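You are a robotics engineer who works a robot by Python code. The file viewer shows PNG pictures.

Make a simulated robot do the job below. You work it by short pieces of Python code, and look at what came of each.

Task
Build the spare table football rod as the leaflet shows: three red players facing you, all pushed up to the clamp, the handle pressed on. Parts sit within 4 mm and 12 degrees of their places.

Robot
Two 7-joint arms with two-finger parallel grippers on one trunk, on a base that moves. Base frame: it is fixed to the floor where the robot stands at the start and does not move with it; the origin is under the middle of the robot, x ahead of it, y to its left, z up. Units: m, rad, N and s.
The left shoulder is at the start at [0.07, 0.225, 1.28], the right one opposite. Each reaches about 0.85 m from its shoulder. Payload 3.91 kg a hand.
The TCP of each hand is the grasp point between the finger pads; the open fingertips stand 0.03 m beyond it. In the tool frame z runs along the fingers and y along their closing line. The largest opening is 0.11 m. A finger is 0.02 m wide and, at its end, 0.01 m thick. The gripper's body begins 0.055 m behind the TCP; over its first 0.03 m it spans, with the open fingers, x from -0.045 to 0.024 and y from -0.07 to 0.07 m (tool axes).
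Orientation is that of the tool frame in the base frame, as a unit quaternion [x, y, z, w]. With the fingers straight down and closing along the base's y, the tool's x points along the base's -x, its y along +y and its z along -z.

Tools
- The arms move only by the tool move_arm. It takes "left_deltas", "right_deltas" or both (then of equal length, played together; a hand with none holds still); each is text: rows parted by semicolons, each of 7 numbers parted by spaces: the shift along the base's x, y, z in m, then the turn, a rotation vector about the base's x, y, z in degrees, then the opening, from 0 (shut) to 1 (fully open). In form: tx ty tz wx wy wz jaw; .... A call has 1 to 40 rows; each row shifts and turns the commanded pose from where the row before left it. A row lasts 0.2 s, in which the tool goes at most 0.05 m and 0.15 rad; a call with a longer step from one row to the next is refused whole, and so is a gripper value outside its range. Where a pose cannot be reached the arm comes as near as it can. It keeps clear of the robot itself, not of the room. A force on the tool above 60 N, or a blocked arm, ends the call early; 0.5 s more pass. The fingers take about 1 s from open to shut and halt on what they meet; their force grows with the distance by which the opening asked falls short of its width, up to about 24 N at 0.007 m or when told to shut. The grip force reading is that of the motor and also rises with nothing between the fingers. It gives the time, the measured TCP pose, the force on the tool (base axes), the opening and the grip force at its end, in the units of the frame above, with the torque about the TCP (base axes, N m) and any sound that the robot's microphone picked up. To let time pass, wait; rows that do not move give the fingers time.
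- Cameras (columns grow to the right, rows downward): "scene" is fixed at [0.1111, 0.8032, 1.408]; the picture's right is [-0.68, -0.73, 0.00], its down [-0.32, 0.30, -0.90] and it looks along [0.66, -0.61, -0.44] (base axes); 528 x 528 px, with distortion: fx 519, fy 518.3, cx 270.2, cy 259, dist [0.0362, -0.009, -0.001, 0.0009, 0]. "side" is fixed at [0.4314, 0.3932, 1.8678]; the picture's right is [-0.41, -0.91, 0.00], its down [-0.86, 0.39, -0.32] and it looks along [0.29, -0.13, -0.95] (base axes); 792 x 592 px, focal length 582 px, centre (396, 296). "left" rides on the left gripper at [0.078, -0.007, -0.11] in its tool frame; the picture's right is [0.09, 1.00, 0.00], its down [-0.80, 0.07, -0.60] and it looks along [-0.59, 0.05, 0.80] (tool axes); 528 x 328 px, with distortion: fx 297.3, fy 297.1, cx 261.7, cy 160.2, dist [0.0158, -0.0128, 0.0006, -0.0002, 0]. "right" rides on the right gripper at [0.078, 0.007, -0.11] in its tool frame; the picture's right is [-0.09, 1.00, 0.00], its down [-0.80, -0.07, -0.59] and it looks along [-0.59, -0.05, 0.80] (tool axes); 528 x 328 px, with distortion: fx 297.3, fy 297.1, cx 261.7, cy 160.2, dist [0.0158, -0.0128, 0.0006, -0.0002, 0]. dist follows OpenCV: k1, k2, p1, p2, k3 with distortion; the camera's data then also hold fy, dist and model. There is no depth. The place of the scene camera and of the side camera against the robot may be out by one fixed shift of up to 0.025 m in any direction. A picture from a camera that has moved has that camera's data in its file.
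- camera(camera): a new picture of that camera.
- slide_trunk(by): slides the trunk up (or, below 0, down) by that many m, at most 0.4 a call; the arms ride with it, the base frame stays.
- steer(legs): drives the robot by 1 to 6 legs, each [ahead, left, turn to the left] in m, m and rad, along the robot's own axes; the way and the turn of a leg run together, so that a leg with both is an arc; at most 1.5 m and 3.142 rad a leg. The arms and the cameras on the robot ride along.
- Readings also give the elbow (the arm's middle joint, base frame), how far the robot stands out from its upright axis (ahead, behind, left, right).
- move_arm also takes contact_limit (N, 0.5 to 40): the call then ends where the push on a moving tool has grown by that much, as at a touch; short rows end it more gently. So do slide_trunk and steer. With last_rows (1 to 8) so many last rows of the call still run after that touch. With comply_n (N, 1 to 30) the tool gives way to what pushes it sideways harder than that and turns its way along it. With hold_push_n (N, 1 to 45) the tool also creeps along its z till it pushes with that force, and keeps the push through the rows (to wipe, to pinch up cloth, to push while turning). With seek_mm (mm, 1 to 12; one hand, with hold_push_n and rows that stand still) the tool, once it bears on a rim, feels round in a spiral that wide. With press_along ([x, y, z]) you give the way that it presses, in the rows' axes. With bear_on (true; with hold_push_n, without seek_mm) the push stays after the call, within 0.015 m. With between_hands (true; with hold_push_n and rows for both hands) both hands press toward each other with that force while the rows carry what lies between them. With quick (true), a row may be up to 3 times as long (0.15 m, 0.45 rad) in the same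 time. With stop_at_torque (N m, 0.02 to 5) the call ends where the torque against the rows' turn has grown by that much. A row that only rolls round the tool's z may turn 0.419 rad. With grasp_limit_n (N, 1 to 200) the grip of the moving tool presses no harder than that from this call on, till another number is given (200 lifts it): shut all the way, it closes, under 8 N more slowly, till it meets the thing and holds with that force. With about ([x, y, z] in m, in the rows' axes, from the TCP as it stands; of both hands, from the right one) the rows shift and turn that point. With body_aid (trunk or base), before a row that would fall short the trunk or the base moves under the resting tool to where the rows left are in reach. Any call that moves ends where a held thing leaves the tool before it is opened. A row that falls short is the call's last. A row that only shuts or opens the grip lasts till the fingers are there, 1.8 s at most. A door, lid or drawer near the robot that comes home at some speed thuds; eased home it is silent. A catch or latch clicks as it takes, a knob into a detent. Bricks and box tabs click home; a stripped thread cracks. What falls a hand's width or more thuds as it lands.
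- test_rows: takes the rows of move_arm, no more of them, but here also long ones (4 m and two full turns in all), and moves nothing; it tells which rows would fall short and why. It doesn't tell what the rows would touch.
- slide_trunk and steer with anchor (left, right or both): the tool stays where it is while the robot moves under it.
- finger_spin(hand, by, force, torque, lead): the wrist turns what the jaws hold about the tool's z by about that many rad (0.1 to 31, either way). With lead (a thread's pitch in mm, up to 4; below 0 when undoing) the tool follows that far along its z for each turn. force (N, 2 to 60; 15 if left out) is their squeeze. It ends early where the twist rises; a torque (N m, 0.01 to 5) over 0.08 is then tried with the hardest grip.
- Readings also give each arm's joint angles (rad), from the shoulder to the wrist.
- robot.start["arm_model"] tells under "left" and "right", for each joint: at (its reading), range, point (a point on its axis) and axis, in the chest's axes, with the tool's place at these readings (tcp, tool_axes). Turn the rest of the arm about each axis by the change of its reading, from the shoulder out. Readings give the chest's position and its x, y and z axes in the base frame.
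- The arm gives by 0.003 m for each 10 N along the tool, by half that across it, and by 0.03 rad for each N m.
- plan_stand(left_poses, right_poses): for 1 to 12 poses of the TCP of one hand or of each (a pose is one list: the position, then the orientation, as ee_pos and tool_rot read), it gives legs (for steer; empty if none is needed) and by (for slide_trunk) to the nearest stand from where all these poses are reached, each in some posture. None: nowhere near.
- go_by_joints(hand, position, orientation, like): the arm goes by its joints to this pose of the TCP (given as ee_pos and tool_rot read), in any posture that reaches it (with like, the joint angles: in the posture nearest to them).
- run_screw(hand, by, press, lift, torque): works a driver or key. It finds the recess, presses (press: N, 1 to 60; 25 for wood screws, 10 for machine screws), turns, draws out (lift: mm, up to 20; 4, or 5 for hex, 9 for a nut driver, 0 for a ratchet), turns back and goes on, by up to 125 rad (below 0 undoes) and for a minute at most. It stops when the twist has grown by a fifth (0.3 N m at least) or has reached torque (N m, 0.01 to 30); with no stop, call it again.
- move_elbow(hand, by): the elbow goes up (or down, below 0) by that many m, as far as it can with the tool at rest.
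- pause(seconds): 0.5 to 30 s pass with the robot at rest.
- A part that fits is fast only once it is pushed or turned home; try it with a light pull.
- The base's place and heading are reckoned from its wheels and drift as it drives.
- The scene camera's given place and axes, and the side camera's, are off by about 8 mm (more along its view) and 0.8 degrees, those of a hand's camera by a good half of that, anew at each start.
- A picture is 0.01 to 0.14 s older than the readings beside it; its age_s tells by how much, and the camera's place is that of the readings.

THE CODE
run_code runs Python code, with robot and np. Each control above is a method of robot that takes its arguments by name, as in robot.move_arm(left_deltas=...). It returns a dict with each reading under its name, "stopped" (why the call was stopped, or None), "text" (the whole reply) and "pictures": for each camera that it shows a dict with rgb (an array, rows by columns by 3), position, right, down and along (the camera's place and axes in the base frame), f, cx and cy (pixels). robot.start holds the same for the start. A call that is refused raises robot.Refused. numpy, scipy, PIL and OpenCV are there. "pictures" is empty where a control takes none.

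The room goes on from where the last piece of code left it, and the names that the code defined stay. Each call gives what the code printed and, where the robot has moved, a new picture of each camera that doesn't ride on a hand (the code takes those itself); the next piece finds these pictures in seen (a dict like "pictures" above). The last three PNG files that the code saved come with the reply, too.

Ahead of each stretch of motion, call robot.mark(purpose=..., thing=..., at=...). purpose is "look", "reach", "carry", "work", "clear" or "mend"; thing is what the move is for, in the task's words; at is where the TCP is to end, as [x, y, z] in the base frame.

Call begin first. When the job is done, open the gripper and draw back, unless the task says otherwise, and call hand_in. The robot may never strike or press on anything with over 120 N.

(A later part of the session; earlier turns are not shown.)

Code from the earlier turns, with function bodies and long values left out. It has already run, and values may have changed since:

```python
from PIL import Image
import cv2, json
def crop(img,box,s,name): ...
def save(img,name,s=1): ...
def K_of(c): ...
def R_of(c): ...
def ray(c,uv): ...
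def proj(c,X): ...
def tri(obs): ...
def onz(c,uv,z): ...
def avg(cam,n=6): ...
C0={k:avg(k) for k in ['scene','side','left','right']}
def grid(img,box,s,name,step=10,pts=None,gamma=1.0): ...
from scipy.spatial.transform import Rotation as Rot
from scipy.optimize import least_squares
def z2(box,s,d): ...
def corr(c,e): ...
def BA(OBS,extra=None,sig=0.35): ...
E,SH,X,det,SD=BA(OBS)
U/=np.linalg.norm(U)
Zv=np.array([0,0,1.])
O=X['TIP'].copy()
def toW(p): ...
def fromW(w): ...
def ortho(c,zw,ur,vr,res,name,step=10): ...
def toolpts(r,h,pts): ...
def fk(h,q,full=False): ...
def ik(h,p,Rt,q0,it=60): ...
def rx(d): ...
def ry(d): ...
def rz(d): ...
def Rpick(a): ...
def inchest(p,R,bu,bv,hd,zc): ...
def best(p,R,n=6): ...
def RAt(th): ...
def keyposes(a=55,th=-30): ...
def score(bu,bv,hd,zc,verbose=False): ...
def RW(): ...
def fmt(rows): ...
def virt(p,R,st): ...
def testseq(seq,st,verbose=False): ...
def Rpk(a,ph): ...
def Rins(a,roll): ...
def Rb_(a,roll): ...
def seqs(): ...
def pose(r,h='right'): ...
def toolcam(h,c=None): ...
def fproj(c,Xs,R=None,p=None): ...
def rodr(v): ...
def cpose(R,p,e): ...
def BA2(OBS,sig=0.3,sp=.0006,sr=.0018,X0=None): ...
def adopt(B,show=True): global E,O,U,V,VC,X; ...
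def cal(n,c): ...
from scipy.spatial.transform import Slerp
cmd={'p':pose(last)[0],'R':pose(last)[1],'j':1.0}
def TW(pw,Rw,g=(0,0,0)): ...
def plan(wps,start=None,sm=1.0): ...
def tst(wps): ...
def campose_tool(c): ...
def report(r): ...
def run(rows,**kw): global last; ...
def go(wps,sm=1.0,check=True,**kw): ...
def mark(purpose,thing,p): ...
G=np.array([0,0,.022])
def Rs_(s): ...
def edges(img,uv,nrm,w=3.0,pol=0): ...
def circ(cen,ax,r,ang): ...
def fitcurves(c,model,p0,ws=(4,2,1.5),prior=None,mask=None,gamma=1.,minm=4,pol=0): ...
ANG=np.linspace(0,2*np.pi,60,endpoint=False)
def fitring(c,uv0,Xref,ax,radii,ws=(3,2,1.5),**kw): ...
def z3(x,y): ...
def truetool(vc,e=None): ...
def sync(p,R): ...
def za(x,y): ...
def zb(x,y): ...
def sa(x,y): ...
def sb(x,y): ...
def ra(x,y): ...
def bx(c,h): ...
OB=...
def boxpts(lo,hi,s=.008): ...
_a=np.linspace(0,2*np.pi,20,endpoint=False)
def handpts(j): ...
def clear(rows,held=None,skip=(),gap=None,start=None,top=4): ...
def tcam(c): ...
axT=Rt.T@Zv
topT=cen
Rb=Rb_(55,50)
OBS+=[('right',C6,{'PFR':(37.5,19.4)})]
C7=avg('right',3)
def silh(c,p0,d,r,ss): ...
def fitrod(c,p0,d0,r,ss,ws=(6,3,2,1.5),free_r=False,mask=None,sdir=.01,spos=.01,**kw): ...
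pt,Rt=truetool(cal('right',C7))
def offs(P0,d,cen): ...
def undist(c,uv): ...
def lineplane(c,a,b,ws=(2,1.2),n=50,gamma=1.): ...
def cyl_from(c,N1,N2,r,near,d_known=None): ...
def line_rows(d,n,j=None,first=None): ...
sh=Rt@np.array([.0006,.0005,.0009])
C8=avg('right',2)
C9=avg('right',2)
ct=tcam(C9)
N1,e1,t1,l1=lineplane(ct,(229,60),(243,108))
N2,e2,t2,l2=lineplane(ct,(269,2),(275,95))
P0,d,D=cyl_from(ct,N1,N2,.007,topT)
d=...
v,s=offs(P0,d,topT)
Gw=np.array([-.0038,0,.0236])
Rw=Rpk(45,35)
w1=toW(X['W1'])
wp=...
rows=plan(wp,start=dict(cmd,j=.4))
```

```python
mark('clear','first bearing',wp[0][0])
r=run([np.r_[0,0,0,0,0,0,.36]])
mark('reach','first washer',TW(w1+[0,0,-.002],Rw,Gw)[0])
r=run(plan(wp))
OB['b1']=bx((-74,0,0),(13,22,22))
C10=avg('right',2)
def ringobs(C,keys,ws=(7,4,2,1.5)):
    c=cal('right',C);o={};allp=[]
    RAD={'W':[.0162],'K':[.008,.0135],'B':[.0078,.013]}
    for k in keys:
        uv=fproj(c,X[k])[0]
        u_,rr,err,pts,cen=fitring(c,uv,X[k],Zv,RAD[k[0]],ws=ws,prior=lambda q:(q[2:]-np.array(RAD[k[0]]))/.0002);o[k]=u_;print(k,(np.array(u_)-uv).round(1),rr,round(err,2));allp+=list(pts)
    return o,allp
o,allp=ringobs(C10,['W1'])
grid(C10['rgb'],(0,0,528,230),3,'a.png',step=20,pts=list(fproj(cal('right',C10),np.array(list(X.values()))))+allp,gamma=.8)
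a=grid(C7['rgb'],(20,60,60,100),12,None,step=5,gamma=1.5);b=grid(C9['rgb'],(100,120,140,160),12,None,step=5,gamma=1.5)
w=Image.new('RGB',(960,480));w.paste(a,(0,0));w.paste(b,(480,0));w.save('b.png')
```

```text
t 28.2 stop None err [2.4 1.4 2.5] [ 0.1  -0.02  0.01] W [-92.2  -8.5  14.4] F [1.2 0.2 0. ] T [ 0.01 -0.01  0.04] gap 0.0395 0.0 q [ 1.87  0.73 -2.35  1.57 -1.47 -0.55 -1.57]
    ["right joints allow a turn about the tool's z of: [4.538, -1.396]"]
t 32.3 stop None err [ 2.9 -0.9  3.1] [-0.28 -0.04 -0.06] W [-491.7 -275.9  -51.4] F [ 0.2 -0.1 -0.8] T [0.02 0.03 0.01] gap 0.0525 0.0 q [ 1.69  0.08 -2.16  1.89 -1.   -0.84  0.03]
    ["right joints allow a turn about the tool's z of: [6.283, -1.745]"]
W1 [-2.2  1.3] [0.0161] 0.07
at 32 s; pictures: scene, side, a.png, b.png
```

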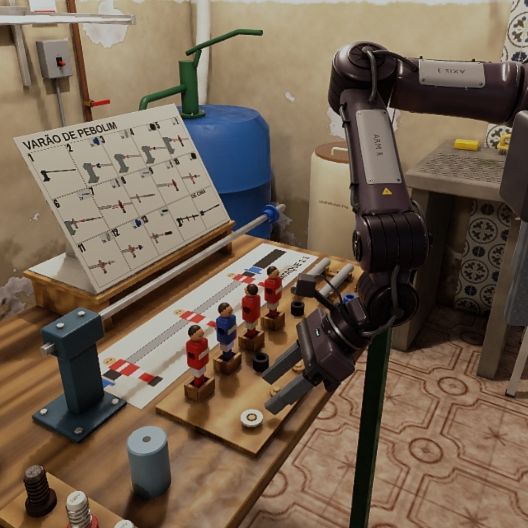

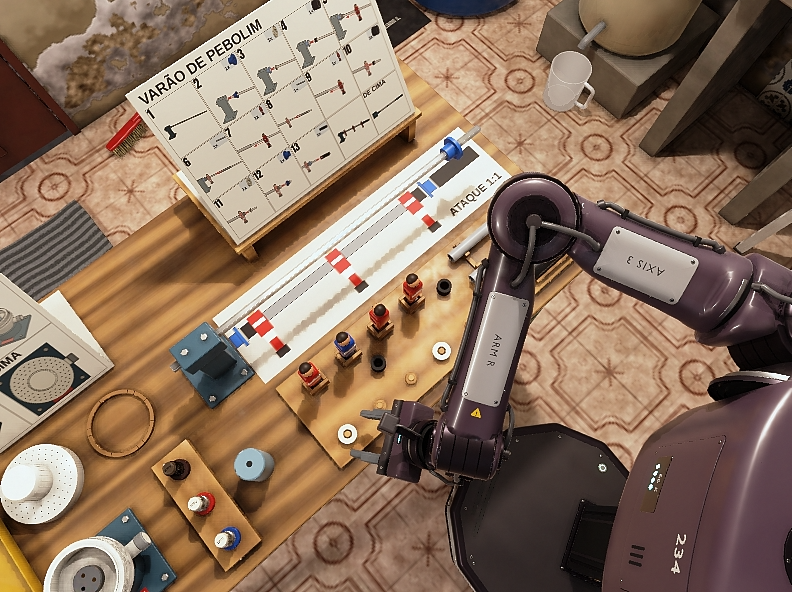

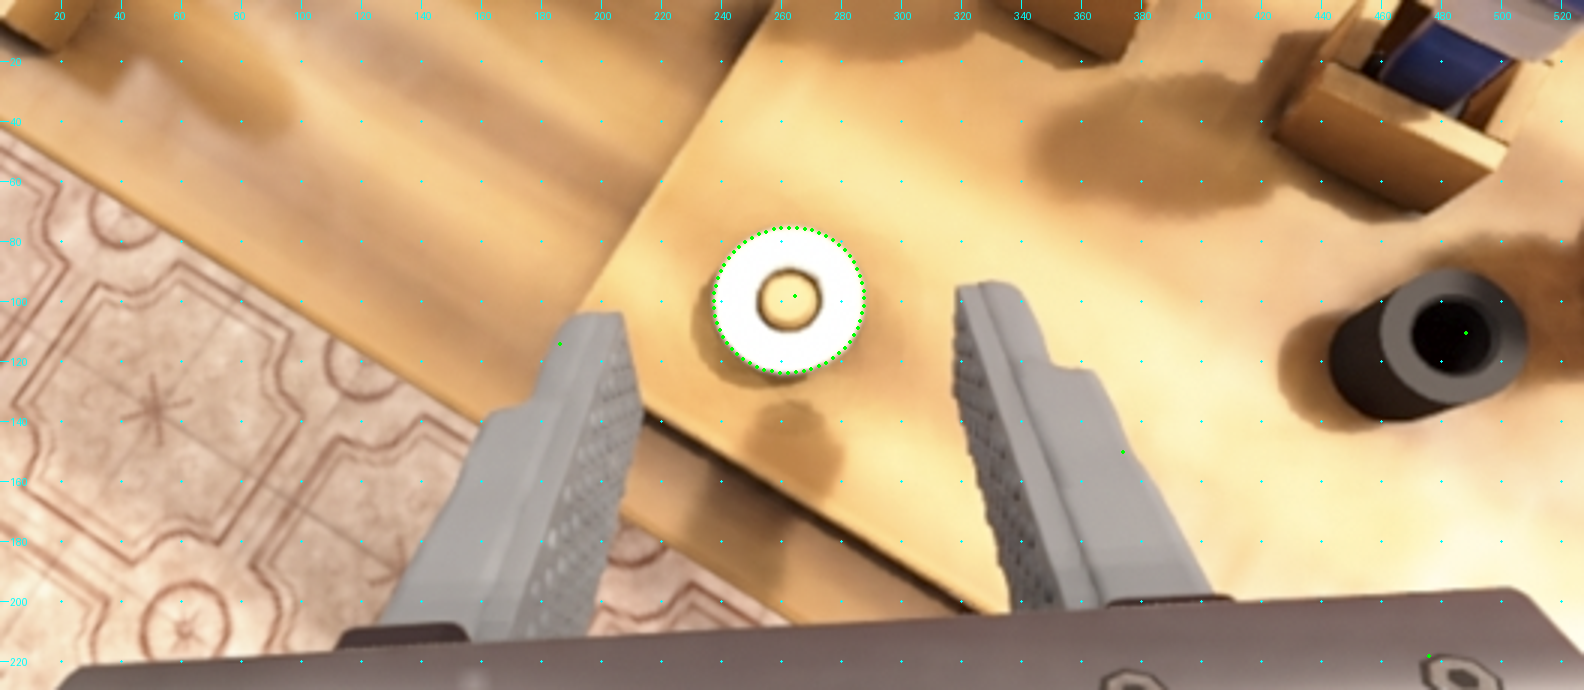

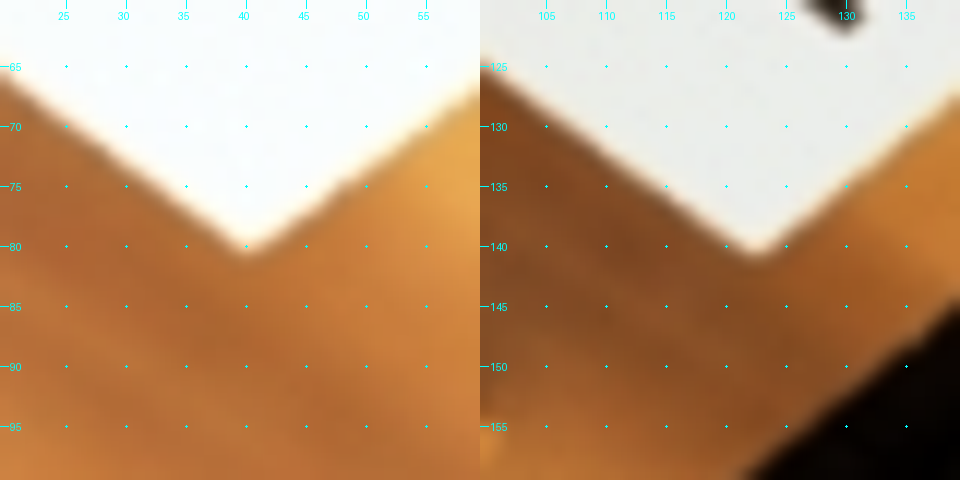

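```python
o,allp=ringobs(C10,['W1'])
u_,rr,err,pts,cen=fitring(cal('right',C10),z3(1454,336),X['K1'],Zv,[.008,.0135],ws=(3,2,1.5));print(rr,err);o['K1']=u_
OBS+=[('right',C7,{'PFR':(40.3,81.0)}),('right',C9,{'PFR':(122.5,141.2)}),('right',C10,o)]
B=BA2(OBS,X0=X,sp=.0008,sr=.0018);adopt(B);print(B['det'][-3])
pt,Rt=truetool(VC[-1]);print('true-cmd',RW().T@(pt-cmd['p'])*1000,np.degrees(RW().T@Rot.from_matrix(Rt@cmd['R'].T).as_rotvec()))
print('radius',fitring(VC[-1],o['W1'],X['W1'],Zv,[.016])[1], toW(X['W1'])-toW(X['TFL']))
sync(pt,Rt);w1=toW(X['W1'])
r=go([(*TW(w1+[0,0,-.002],Rw,Gw+[0,0,.008]),.43,.4)],sm=.6)
r=run(line_rows(cmd['R'][:,2]*.008,2),contact_limit=4)
C11=avg('right',2)
ct=tcam(C11);axT=Rw.T@Zv
u_,rr,err,pts,cen=fitring(ct,fproj(ct,Gw+.002*axT)[0],Gw+.002*axT,axT,[.016],ws=(6,3,2,1.5));print(u_,rr,err,cen,Gw+.002*axT)
grid(C11['rgb'],(180,70,350,200),7,'a.png',step=10,gamma=1,pts=pts)
```

```text
W1 [-2.2  1.3] [0.0161] 0.07
[0.008  0.0134] 0.1541396001997808
E [ 0.0005  0.0009  0.0083 -0.0098 -0.0096 -0.0044] [0.0004 0.0006 0.0008 0.0021 0.0018 0.0015] drv [ 0.0001 -0.0001 -0.0022] fing [-0.0004  0.0009 -0.0005] cost 56.9862708658206
O [0.929  0.014  0.9834] [0.0013 0.0014 0.0015] U [ 0.2895 -0.9572  0.    ] B1 [0.5685 0.3729 0.8913] [0.0005 0.0006 0.0011]
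[[-0.1  0.2  0.3 -0.6  0.5 -0.1]
 [-0.   0.2 -0.9 -0.3  0.7  0.7]
 [-0.   0.3  0.2 -0.2 -0.6 -1.4]
 [ 0.7  0.2 -0.2 -0.2  0.1  1.7]
 [-1.  -0.5 -0.1 -0.1  0.6 -1.3]
 [ 0.2  0.7  1.3 -0.8 -2.5 -0.5]
 [ 0.3  0.1  0.2 -0.2  0.5  0.1]
 [-0.5 -0.4 -0.5  0.5 -0.8  0.2]
 [-0.1  0.3 -0.  -0.4 -0.2 -0.2]
 [ 0.8 -0.3 -0.5  0.5  0.8  0.8]]
('right', {'W1': [0.0, -0.1], 'K1': [0.0, 0.1]})
true-cmd [ 2.3829 -0.3673  2.4053] [-0.3604 -0.0955 -0.0088]
radius [0.0162] [0.0442 0.034  0.0128]
t 33.8 stop None err [-0.7  0.3 -0.2] [ 0.41  0.23 -0.17] W [-509.2 -256.5  -89.5] F [ 0.7 -0.  -0.9] T [ 0.04 -0.01 -0.01] gap 0.0477 0.0 q [ 1.63  0.04 -2.24  1.75 -0.83 -0.84 -0.09]
    ["right joints allow a turn about the tool's z of: [6.283, -3.316]"]
t 34.5 stop None err [-2.1  1.8 -0.5] [ 0.41  0.23 -0.17] W [-513.8 -250.4  -95.5] F [-0.4 -0.2 -0.2] T [0.02 0.   0.05] gap 0.0477 0.1 q [ 1.62  0.03 -2.26  1.72 -0.81 -0.84 -0.12]
    ["right joints allow a turn about the tool's z of: [6.283, -3.316]"]
(np.float64(265.6247762228411), np.float64(127.34557784680905)) [0.0162] 0.07343811422975403 [-0.0021  0.0009  0.0224] [-0.0024 -0.      0.0222]
at 35 s; pictures: scene, side, a.png
```

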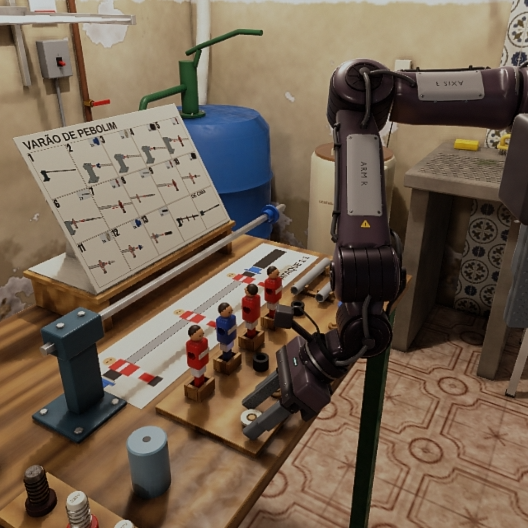

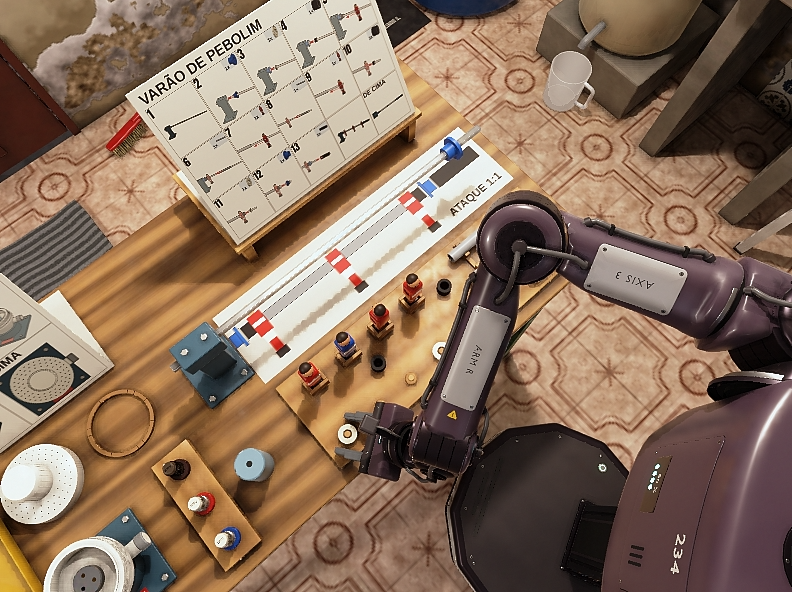

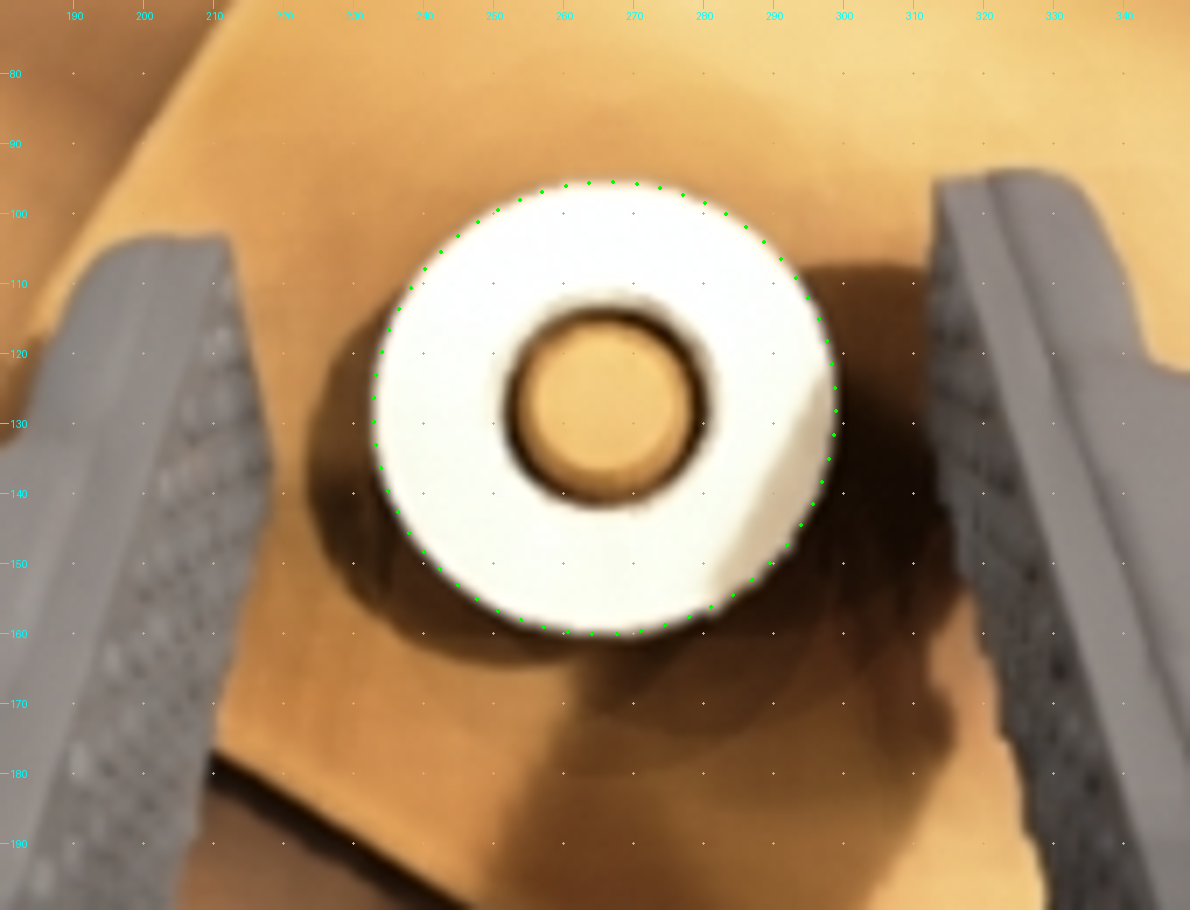

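```python
r=run([np.r_[cmd['R'][:,1]*.0006,0,0,0,.35],np.r_[0,0,0,0,0,0,0]])
C12=avg('right',2);ct=tcam(C12)
u_,rr,err,pts,cen=fitring(ct,fproj(ct,cen)[0],cen,axT,[.016],ws=(3,2,1.5));print(u_,rr,err,cen)
topT=cen
Ri=Rins(45,30);print(Ri@axT)
def radial(R):
    v=-R[:,2].copy();v[0]=0;return v/np.linalg.norm(v)
heldW=np.vstack([circ(topT-axT*s,axT,.016,_a) for s in(0,.004)])
OB.pop('W1')
wp=[(cmd['p']+[0,0,.028],cmd['R'],0,.35),(*TW((-.2,-.23,-.01),Slerp([0,1],Rot.from_matrix([Rw,Ri]))(.55).as_matrix(),topT),0,1),(*TW(np.array([.04,0,0])+radial(Ri)*.048,Ri,topT),0,1)]
rows=plan(wp);clear(rows,heldW,gap=.031,top=6);t=robot.test_rows(right_deltas=fmt(rows))['text'];print(t)
if 0.028<r['right_finger_gap']<.033 and 'every' in t:
    mark('carry','first washer',TW((-.035,0,0),Ri,topT)[0])
    r=run(rows)
    C13=avg('right',3);c=cal('right',C13)
    grid(C13['rgb'],(0,0,528,230),3,'a.png',step=20,pts=fproj(c,np.array(list(X.values()))),gamma=.8)
    grid(C13['rgb'],(210,40,320,180),9,'b.png',step=10,gamma=.9)
```

```text
t 35.5 stop None err [-0.6  1.1 -0.3] [ 0.33  0.06 -0.09] W [-511.9 -250.8  -95.3] F [ 0.3 -0.3  0.4] T [ 0.02 -0.01 -0.01] gap 0.0309 24.3 q [ 1.62  0.03 -2.26  1.72 -0.81 -0.83 -0.12]
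    ["right joints allow a turn about the tool's z of: [6.283, -3.142]"]
(np.float64(264.0183001609486), np.float64(129.0686580713557)) [0.0162] 0.1224190303710195 [-0.0027  0.0001  0.0219]
[1. 0. 0.]
clear: [(('tray', 'fing'), np.float64(2.9), 0), (('tray', 'held'), np.float64(9.8), 0), (('table', 'fing'), np.float64(11.2), 0), (('table', 'held'), np.float64(18.1), 0), (('g0', 'fing'), np.float64(23.7), 3), (('g0', 'held'), np.float64(32.7), 3)] rows 18
every row is in reach
t 40.4 stop None err [-0.4  0.7  0.1] [-0.21 -0.46 -0.37] W [ 57.  -52.6  30.9] F [ 0.  -0.2  0.4] T [-0.03 -0.   -0.01] gap 0.0309 24.6 q [ 1.68  1.96 -2.14  1.58 -0.06  0.69 -0.01]
    ["right joints allow a turn about the tool's z of: [3.84, -3.316]"]
at 40 s; pictures: scene, side, a.png, b.png
```

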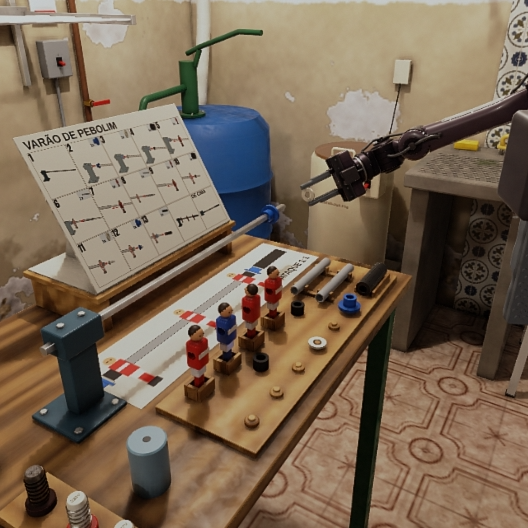

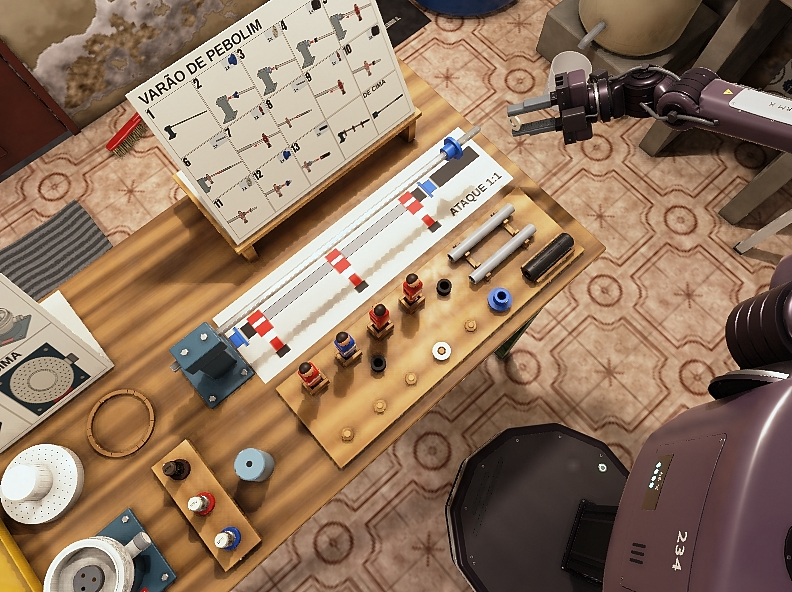

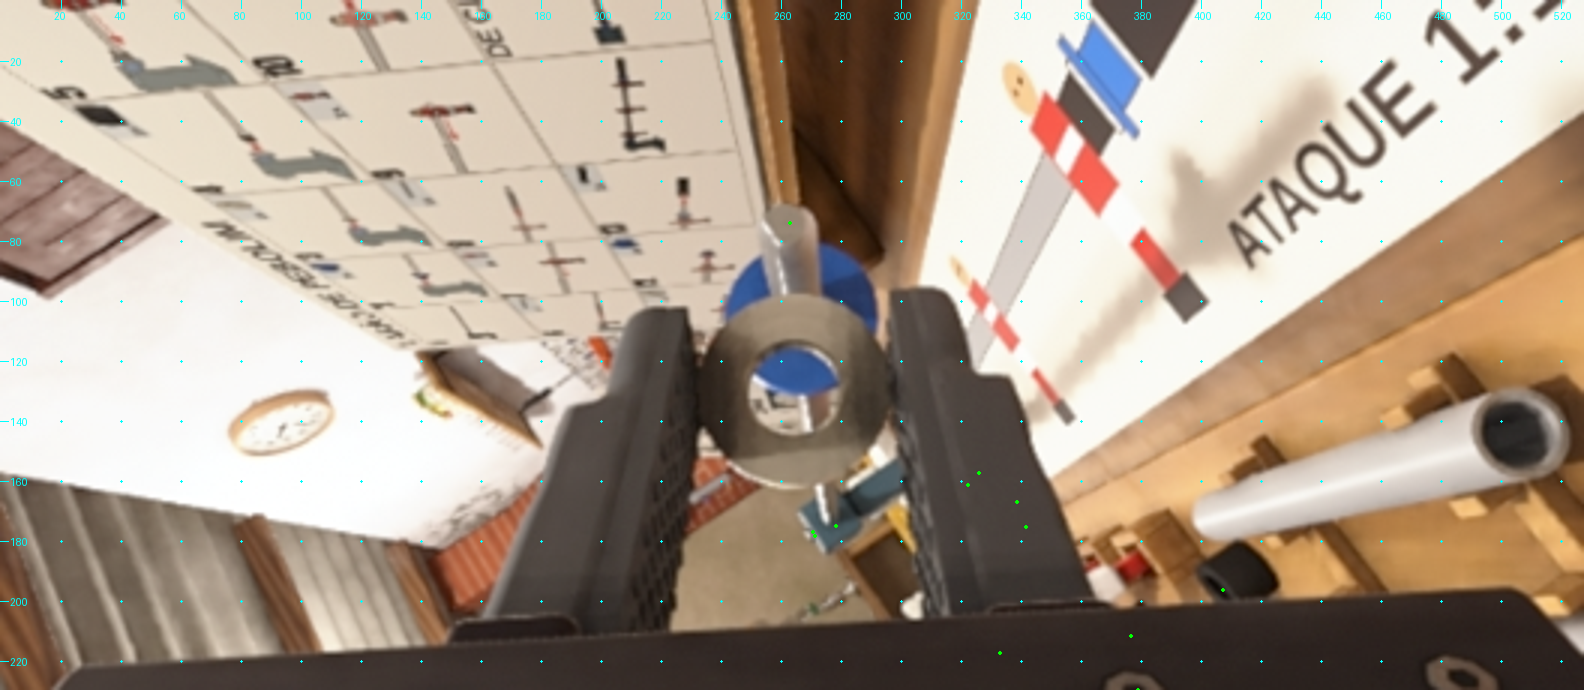

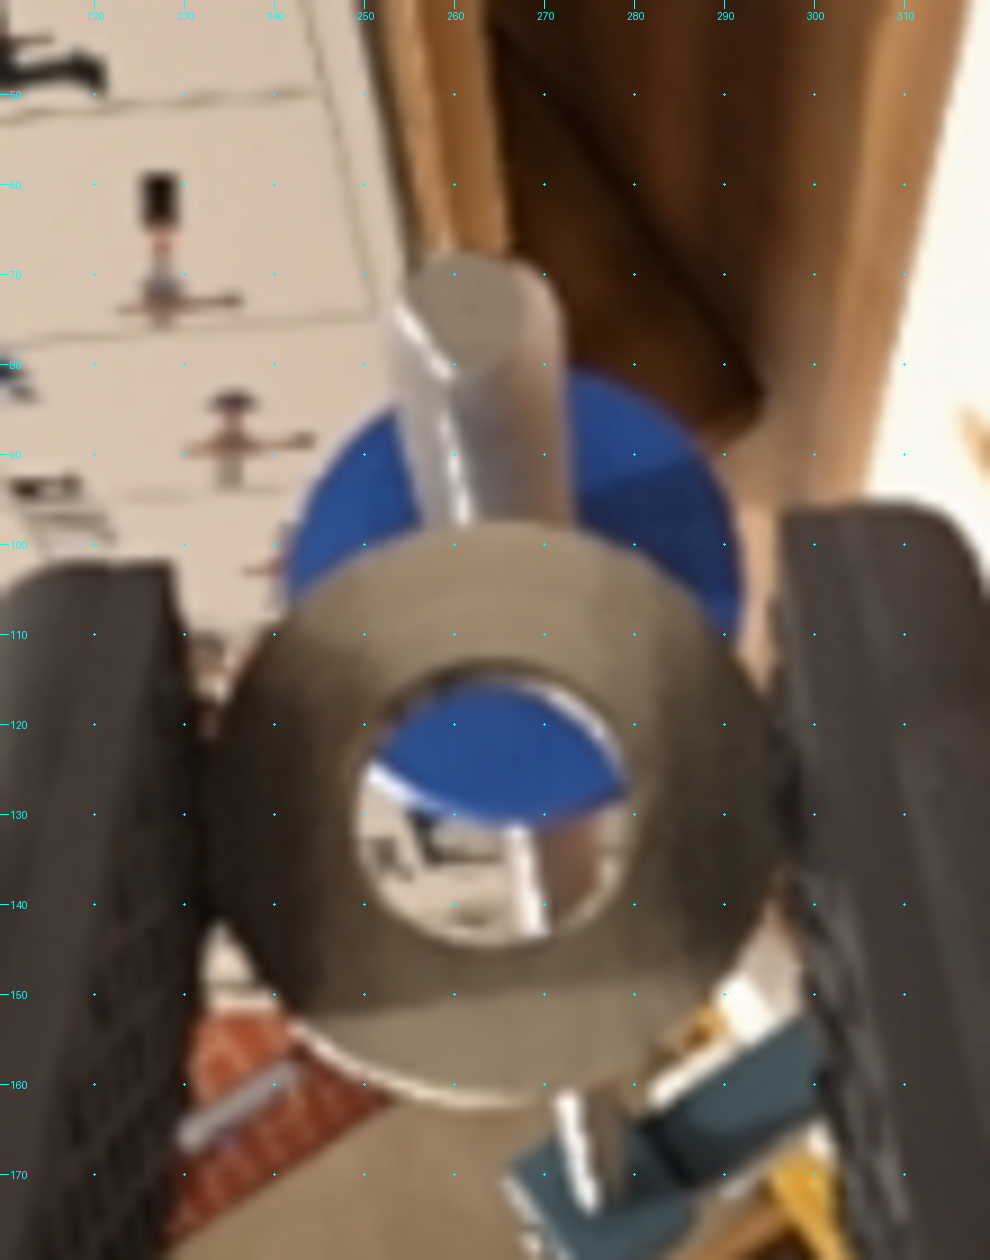

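```python
c=cal('right',C13)
u_,rr,err,pts,cen=fitring(c,(261.4,74.2),O,U,[.0046],ws=(1.5,1.2,1),minm=3);print(u_,rr,err)
ct=tcam(C13)
u2,rr,err,pts2,cen=fitring(ct,fproj(ct,topT)[0],topT,axT,[.016],ws=(2,1.5));print('washer',u2,rr,err,cen);topT=cen
OBS+=[('right',C13,{'TIP':(261.5,74.2),'K2':(406.5,194.5)})]
OBS[-1][2].pop('K2')
B=BA2(OBS,X0=X,sp=.0008,sr=.0018);adopt(B);print(B['det'][-3])
pt,Rt=truetool(VC[-1]);print('true-cmd',RW().T@(pt-cmd['p'])*1000,np.degrees(RW().T@Rot.from_matrix(Rt@cmd['R'].T).as_rotvec()))
sync(pt,Rt)
rows=plan([(*TW((.013,0,0),Ri,topT),0,.4)],sm=.7);clear(rows,heldW,gap=.031)
r=run(rows)
C14=avg('right',3);ct=tcam(C14)
exp=topT-axT*.013
grid(C14['rgb'],(220,85,310,200),11,'b.png',step=10,gamma=.9,pts=np.vstack([fproj(ct,circ(exp,axT,.0046,ANG[::3])),fproj(ct,np.array([exp-axT*s for s in(0,.062,.1,.2,.3,.57)]))]))
```

```text
(np.float64(263.52013027789286), np.float64(74.0312579902149)) [0.0047] 0.6606798442292502
washer (np.float64(264.00577982516575), np.float64(129.5347589992385)) [0.0163] 0.42423638306121425 [-0.0029  0.      0.0217]
E [ 0.0005  0.0009  0.0082 -0.0099 -0.0094 -0.0045] [0.0004 0.0006 0.0007 0.002  0.0018 0.0014] drv [ 0.0002 -0.0002 -0.0021] fing [-0.0004  0.001  -0.0005] cost 57.199452613390854
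O [0.929  0.0142 0.9838] [0.0007 0.001  0.0007] U [ 0.2898 -0.9571  0.    ] B1 [0.5685 0.3729 0.8915] [0.0005 0.0005 0.001 ]
[[-0.1  0.2  0.3 -0.6  0.5 -0.1]
 [-0.   0.2 -0.9 -0.3  0.7  0.7]
 [-0.1  0.3  0.2 -0.2 -0.7 -1.6]
 [ 0.6  0.2 -0.2 -0.3  0.   1.7]
 [-1.  -0.5 -0.2 -0.1  0.6 -1.3]
 [ 0.2  0.7  1.2 -0.8 -2.5 -0.5]
 [ 0.3  0.   0.3 -0.2  0.5  0.1]
 [-0.4 -0.4 -0.4  0.5 -0.7  0.2]
 [-0.   0.3  0.  -0.4 -0.  -0.2]
 [ 0.8 -0.4 -0.5  0.5  0.8  0.7]
 [ 0.3  0.1  0.  -0.1  0.3  0.1]]
('right', {'TIP': [0.0, 0.0]})
true-cmd [ 0.8759 -0.3587 -0.7979] [-0.0554 -0.3354 -0.3974]
clear: [(('rod', 'fing'), np.float64(6.6), 4), (('rod', 'held'), np.float64(10.8), 4), (('b1', 'fing'), np.float64(63.1), 4), (('b1', 'held'), np.float64(70.0), 4)] rows 5
t 41.9 stop None err [-1.1  2.2  0.2] [-0.07 -0.01 -0.24] W [29.3 -9.3  6.9] F [ 0.5  0.4 -0.1] T [-0.01 -0.03 -0.03] gap 0.0309 24.0 q [ 1.82  1.75 -2.43  1.44  0.17  0.65  0.14]
    ["right joints allow a turn about the tool's z of: [2.967, -3.316]"]
at 42 s; pictures: scene, side, b.png
```

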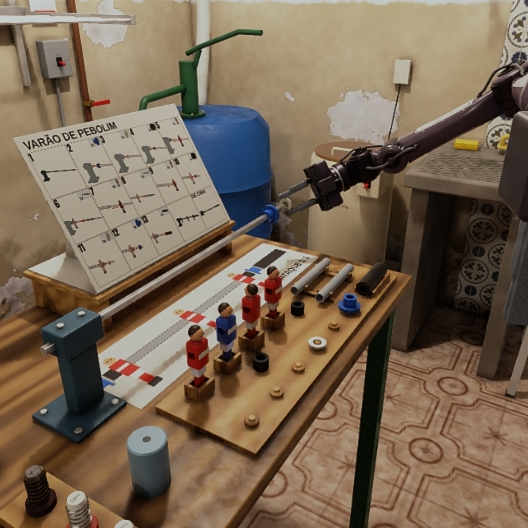

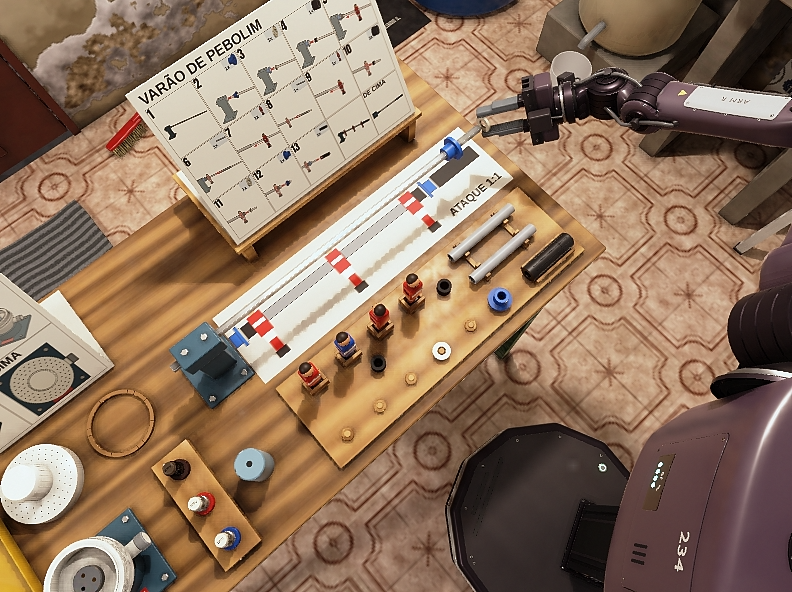

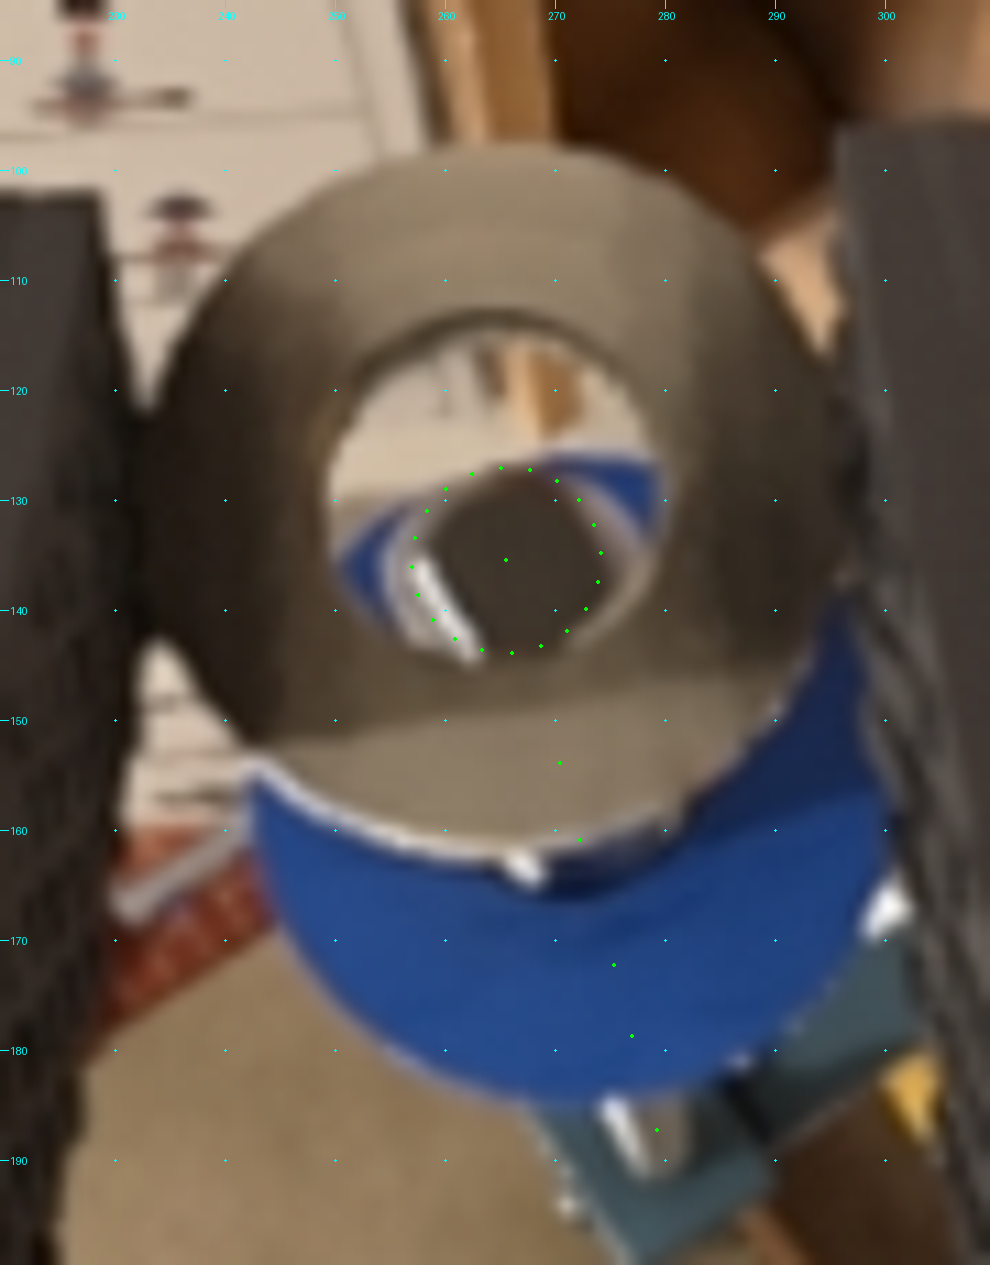

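```python
r=run(line_rows(-U*.055,11,first=cmd['R'][:,1]*.0003),contact_limit=4)
C15=avg('right',2)
grid(C15['rgb'],(200,40,330,200),6,'b.png',step=10,gamma=.9)
```

```text
t 43.2 stop stopped in row 4 (right hand): the force on the tool changed by as much as was asked; the commanded pose now lies on the row's line, as far along as the tool got err [41.7  1.5 -0.9] [-0.22 -0.09 -0.14] W [ 17.1 -10.2   5.6] F [ 0.8 -0.9  0.7] T [-0.01 -0.01 -0.01] gap 0.0309 24.0 q [ 1.78  1.73 -2.41  1.46  0.21  0.62  0.16]
    ["right joints allow a turn about the tool's z of: [2.967, -3.316]", "stopped in row 4 (right hand): the force on the tool changed by as much as was asked; the commanded pose now lies on the row's line, as far along as the tool got"]
at 43 s; pictures: scene, side, b.png
```

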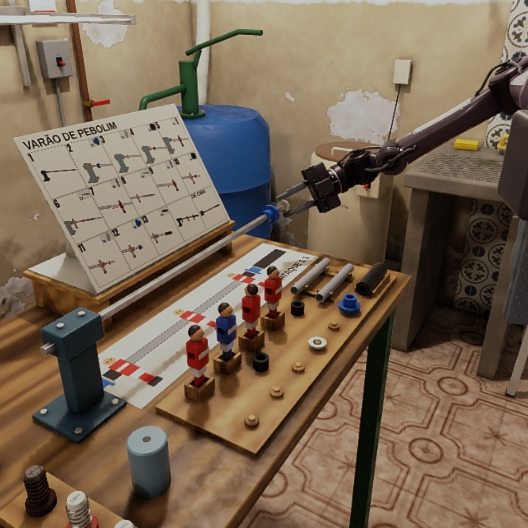

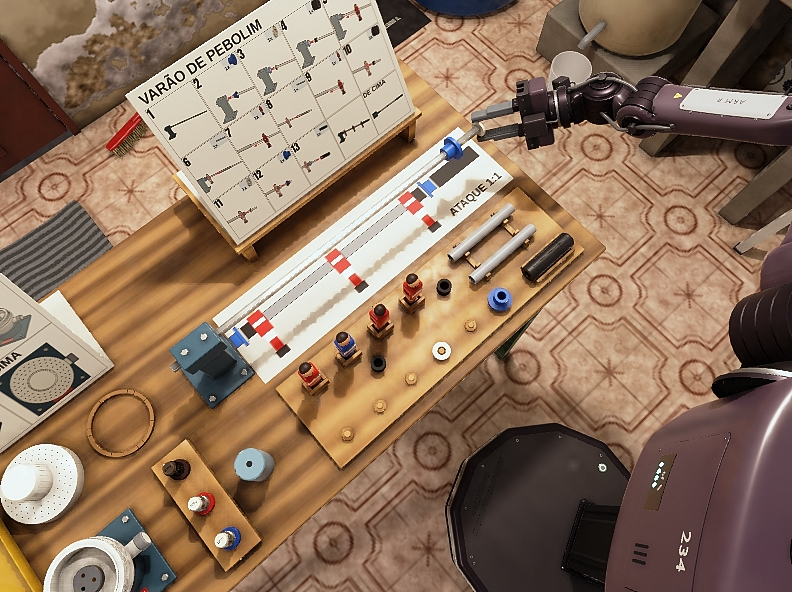

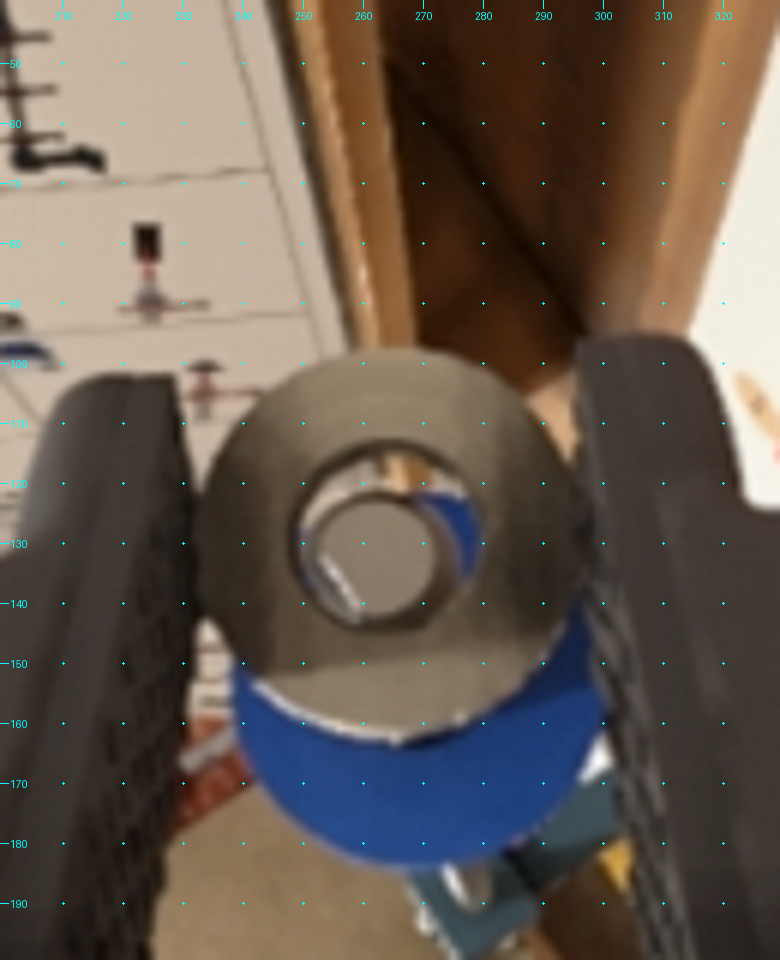

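```python
ct=tcam(C15)
u2,rr,err,pts2,cw=fitring(ct,fproj(ct,topT)[0],topT,axT,[.016],ws=(2,1.5));print('washer',u2,rr,err,cw)
u_,rr,err,pts,cen=fitring(ct,(262.3,132),topT-axT*.001,axT,[.005],ws=(1.5,1.2,1),minm=3);print(u_,rr,err)
v=cen-topT;v-=axT*(v@axT);print(v*1000)
grid(C15['rgb'],(240,105,290,155),16,'b.png',step=5,gamma=.9,pts=np.vstack([pts,fproj(ct,circ(topT,axT,.0075,ANG))]))
```

```text
washer (np.float64(264.2506681840022), np.float64(129.54998604998386)) [0.0163] 0.28657207868277135 [-0.0029  0.0002  0.0217]
(np.float64(262.2536443661924), np.float64(132.52271902731914)) [0.0047] 0.10913350242171624
[-0.8416 -0.9864 -0.8416]
at 43 s; pictures: b.png
```

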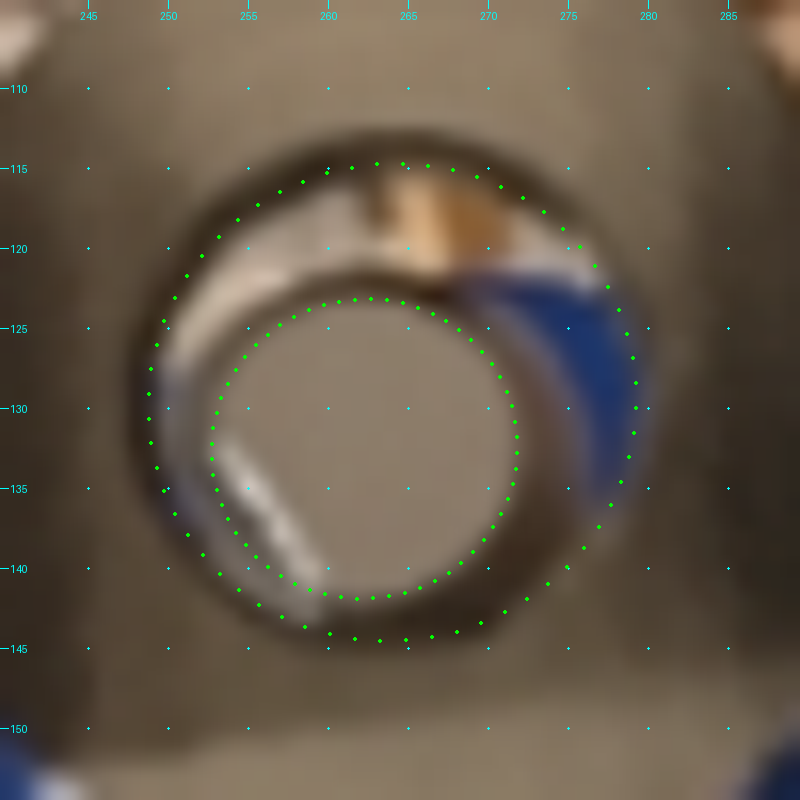

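```python
sh=cmd['R']@np.array([-.0007,-.0009,-.0007])
r=run([np.r_[sh,0,0,0,0]]+line_rows(-U*.042,9),contact_limit=8)
C16=avg('right',2)
grid(C16['rgb'],(200,40,330,200),6,'b.png',step=10,gamma=.9)
```

```text
t 45.7 stop None err [-1.6  0.7  1.4] [ 0.13  0.01 -0.06] W [-26.5  -9.9   8.3] F [-1.2  0.3  0.1] T [ 0.02 -0.01 -0.03] gap 0.0309 23.9 q [ 1.63  1.67 -2.31  1.54  0.27  0.5   0.19]
    ["right joints allow a turn about the tool's z of: [2.793, -3.142]"]
at 46 s; pictures: scene, side, b.png
```

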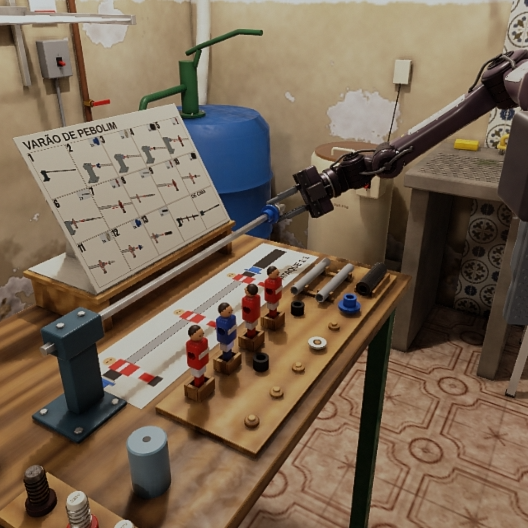

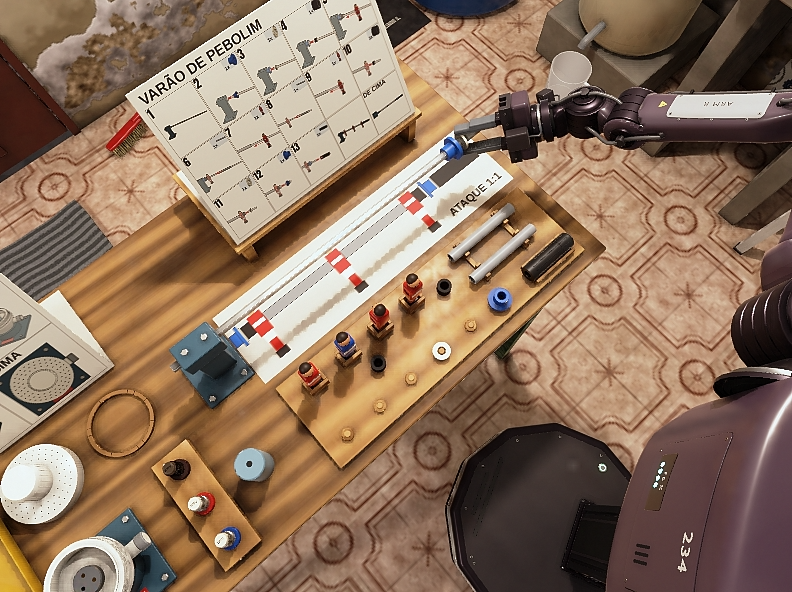

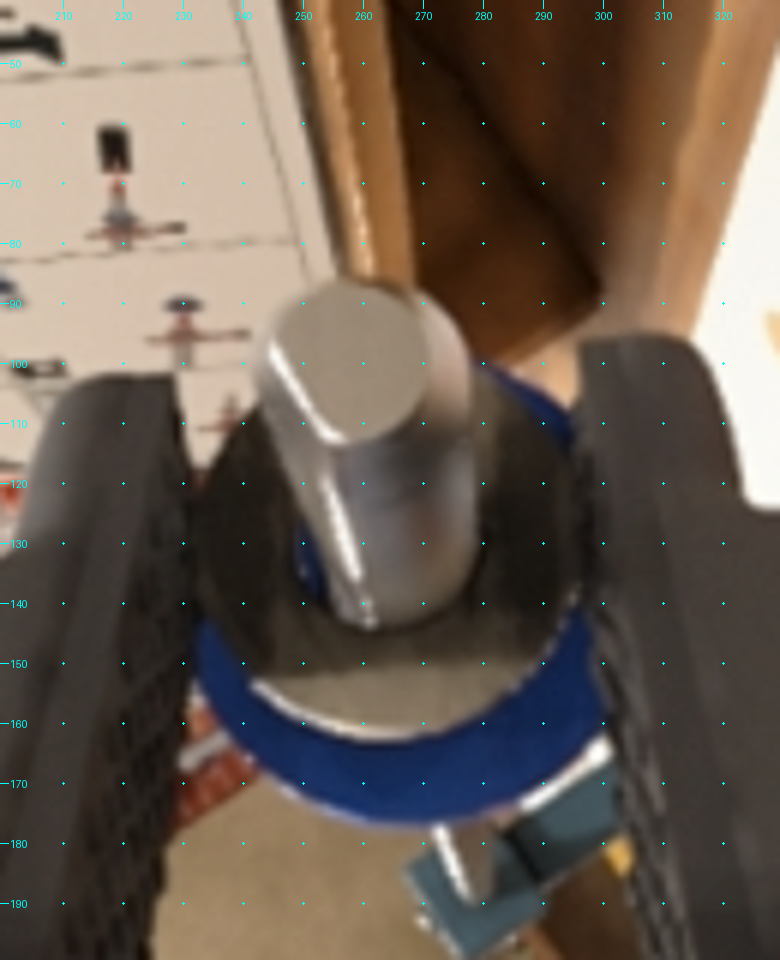

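```python
ct=tcam(C16)
exp=topT+axT*.043
u_,rr,err,pts,cen=fitring(ct,(257.8,99.7),exp,axT,[.0047],ws=(1.5,1.2,1),minm=3);print(u_,rr,err,fproj(ct,exp))
v=cen-topT;v-=axT*(v@axT);print('tip-washer W',Ri@v*1000)
grid(C16['rgb'],(230,75,300,155),12,'b.png',step=5,gamma=.9,pts=np.vstack([pts,fproj(ct,circ(cen-axT*.006,axT,.007,ANG)),fproj(ct,circ(cen-axT*.043,axT,.007,ANG))]))
TIPOBS=[(C16,u_)]
OBS+=[('right',C15,{'TIP':(262.25,132.5)}),('right',C16,{'TIP':u_})]
B=BA2(OBS,X0=X,sp=.0008,sr=.0018);adopt(B,False);print(O,U,B['vn'][-3:]*1000)
pt,Rt=truetool(VC[-1]);print('true-cmd',RW().T@(pt-cmd['p'])*1000,np.degrees(RW().T@Rot.from_matrix(Rt@cmd['R'].T).as_rotvec()))
sync(pt,Rt)
OB['w1']=bx((-45,0,0),(3,16,16))
# bumper grasp: finger corner 3 mm over the tray
k1=toW(X['K1']);Gk=np.array([-.002,0,.0215]);gK=k1+[0,0,-.0065]
print('corner z',(gK+Rw@(np.array([-.0097,0,.0295])-Gk))[2]-toW(X['TFL'])[2])
wp=[(cmd['p']-cmd['R'][:,2]*.04,cmd['R'],.45,.6),(*TW((-.17,-.2,.02),Slerp([0,1],Rot.from_matrix([Ri,Rw]))(.55).as_matrix(),G),.42,1),(*TW(gK+[0,0,.01],Rw,Gk+[0,0,.04]),.42,1)]
rows=plan(wp,start=dict(cmd,j=.42));clear(rows,top=6,skip=['w1']);print(robot.test_rows(right_deltas=fmt(rows))['text'])
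st_=dict(p=wp[-1][0],R=wp[-1][1],j=.4);clear(plan([(*TW(gK,Rw,Gk),.38,.4)],start=st_),start=st_,top=8)
```

```text
(np.float64(257.6823908636252), np.float64(100.03298199603964)) [0.0047] 0.3884535696964334 [[256.1069  99.8084]]
tip-washer W [-0.     -0.3811 -0.4073]
[0.9291 0.0143 0.984 ] [ 0.29  -0.957  0.   ] [[ 0.1532  0.0611  0.0177 -0.065   0.1499  0.0433]
 [-0.2023  0.318   0.0293 -0.234  -0.1491 -0.0135]
 [ 0.6334 -0.2377 -0.04    0.1286  0.3121  0.0647]]
true-cmd [ 0.1365 -0.6571  0.5469] [ 0.1408 -0.0573  0.0445]
corner z 0.003159746096498814
clear: [(('b1', 'fing'), np.float64(9.8), 0), (('rod', 'fing'), np.float64(13.2), 0), (('K1', 'fing'), np.float64(28.2), 16), (('P3', 'fing'), np.float64(28.5), 16), (('P4', 'fing'), np.float64(30.0), 13), (('g1', 'fing'), np.float64(35.5), 16)] rows 17
every row is in reach
clear: [(('K1', 'fing'), np.float64(1.2), 4), (('tray', 'fing'), np.float64(1.8), 4), (('table', 'fing'), np.float64(10.1), 4), (('s3', 'fing'), np.float64(10.9), 3), (('sB', 'fing'), np.float64(17.0), 4), (('P3', 'fing'), np.float64(17.3), 3), (('g0', 'fing'), np.float64(20.9), 4), (('PB', 'fing'), np.float64(23.4), 4)] rows 5
at 46 s; pictures: scene, side, b.png
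```

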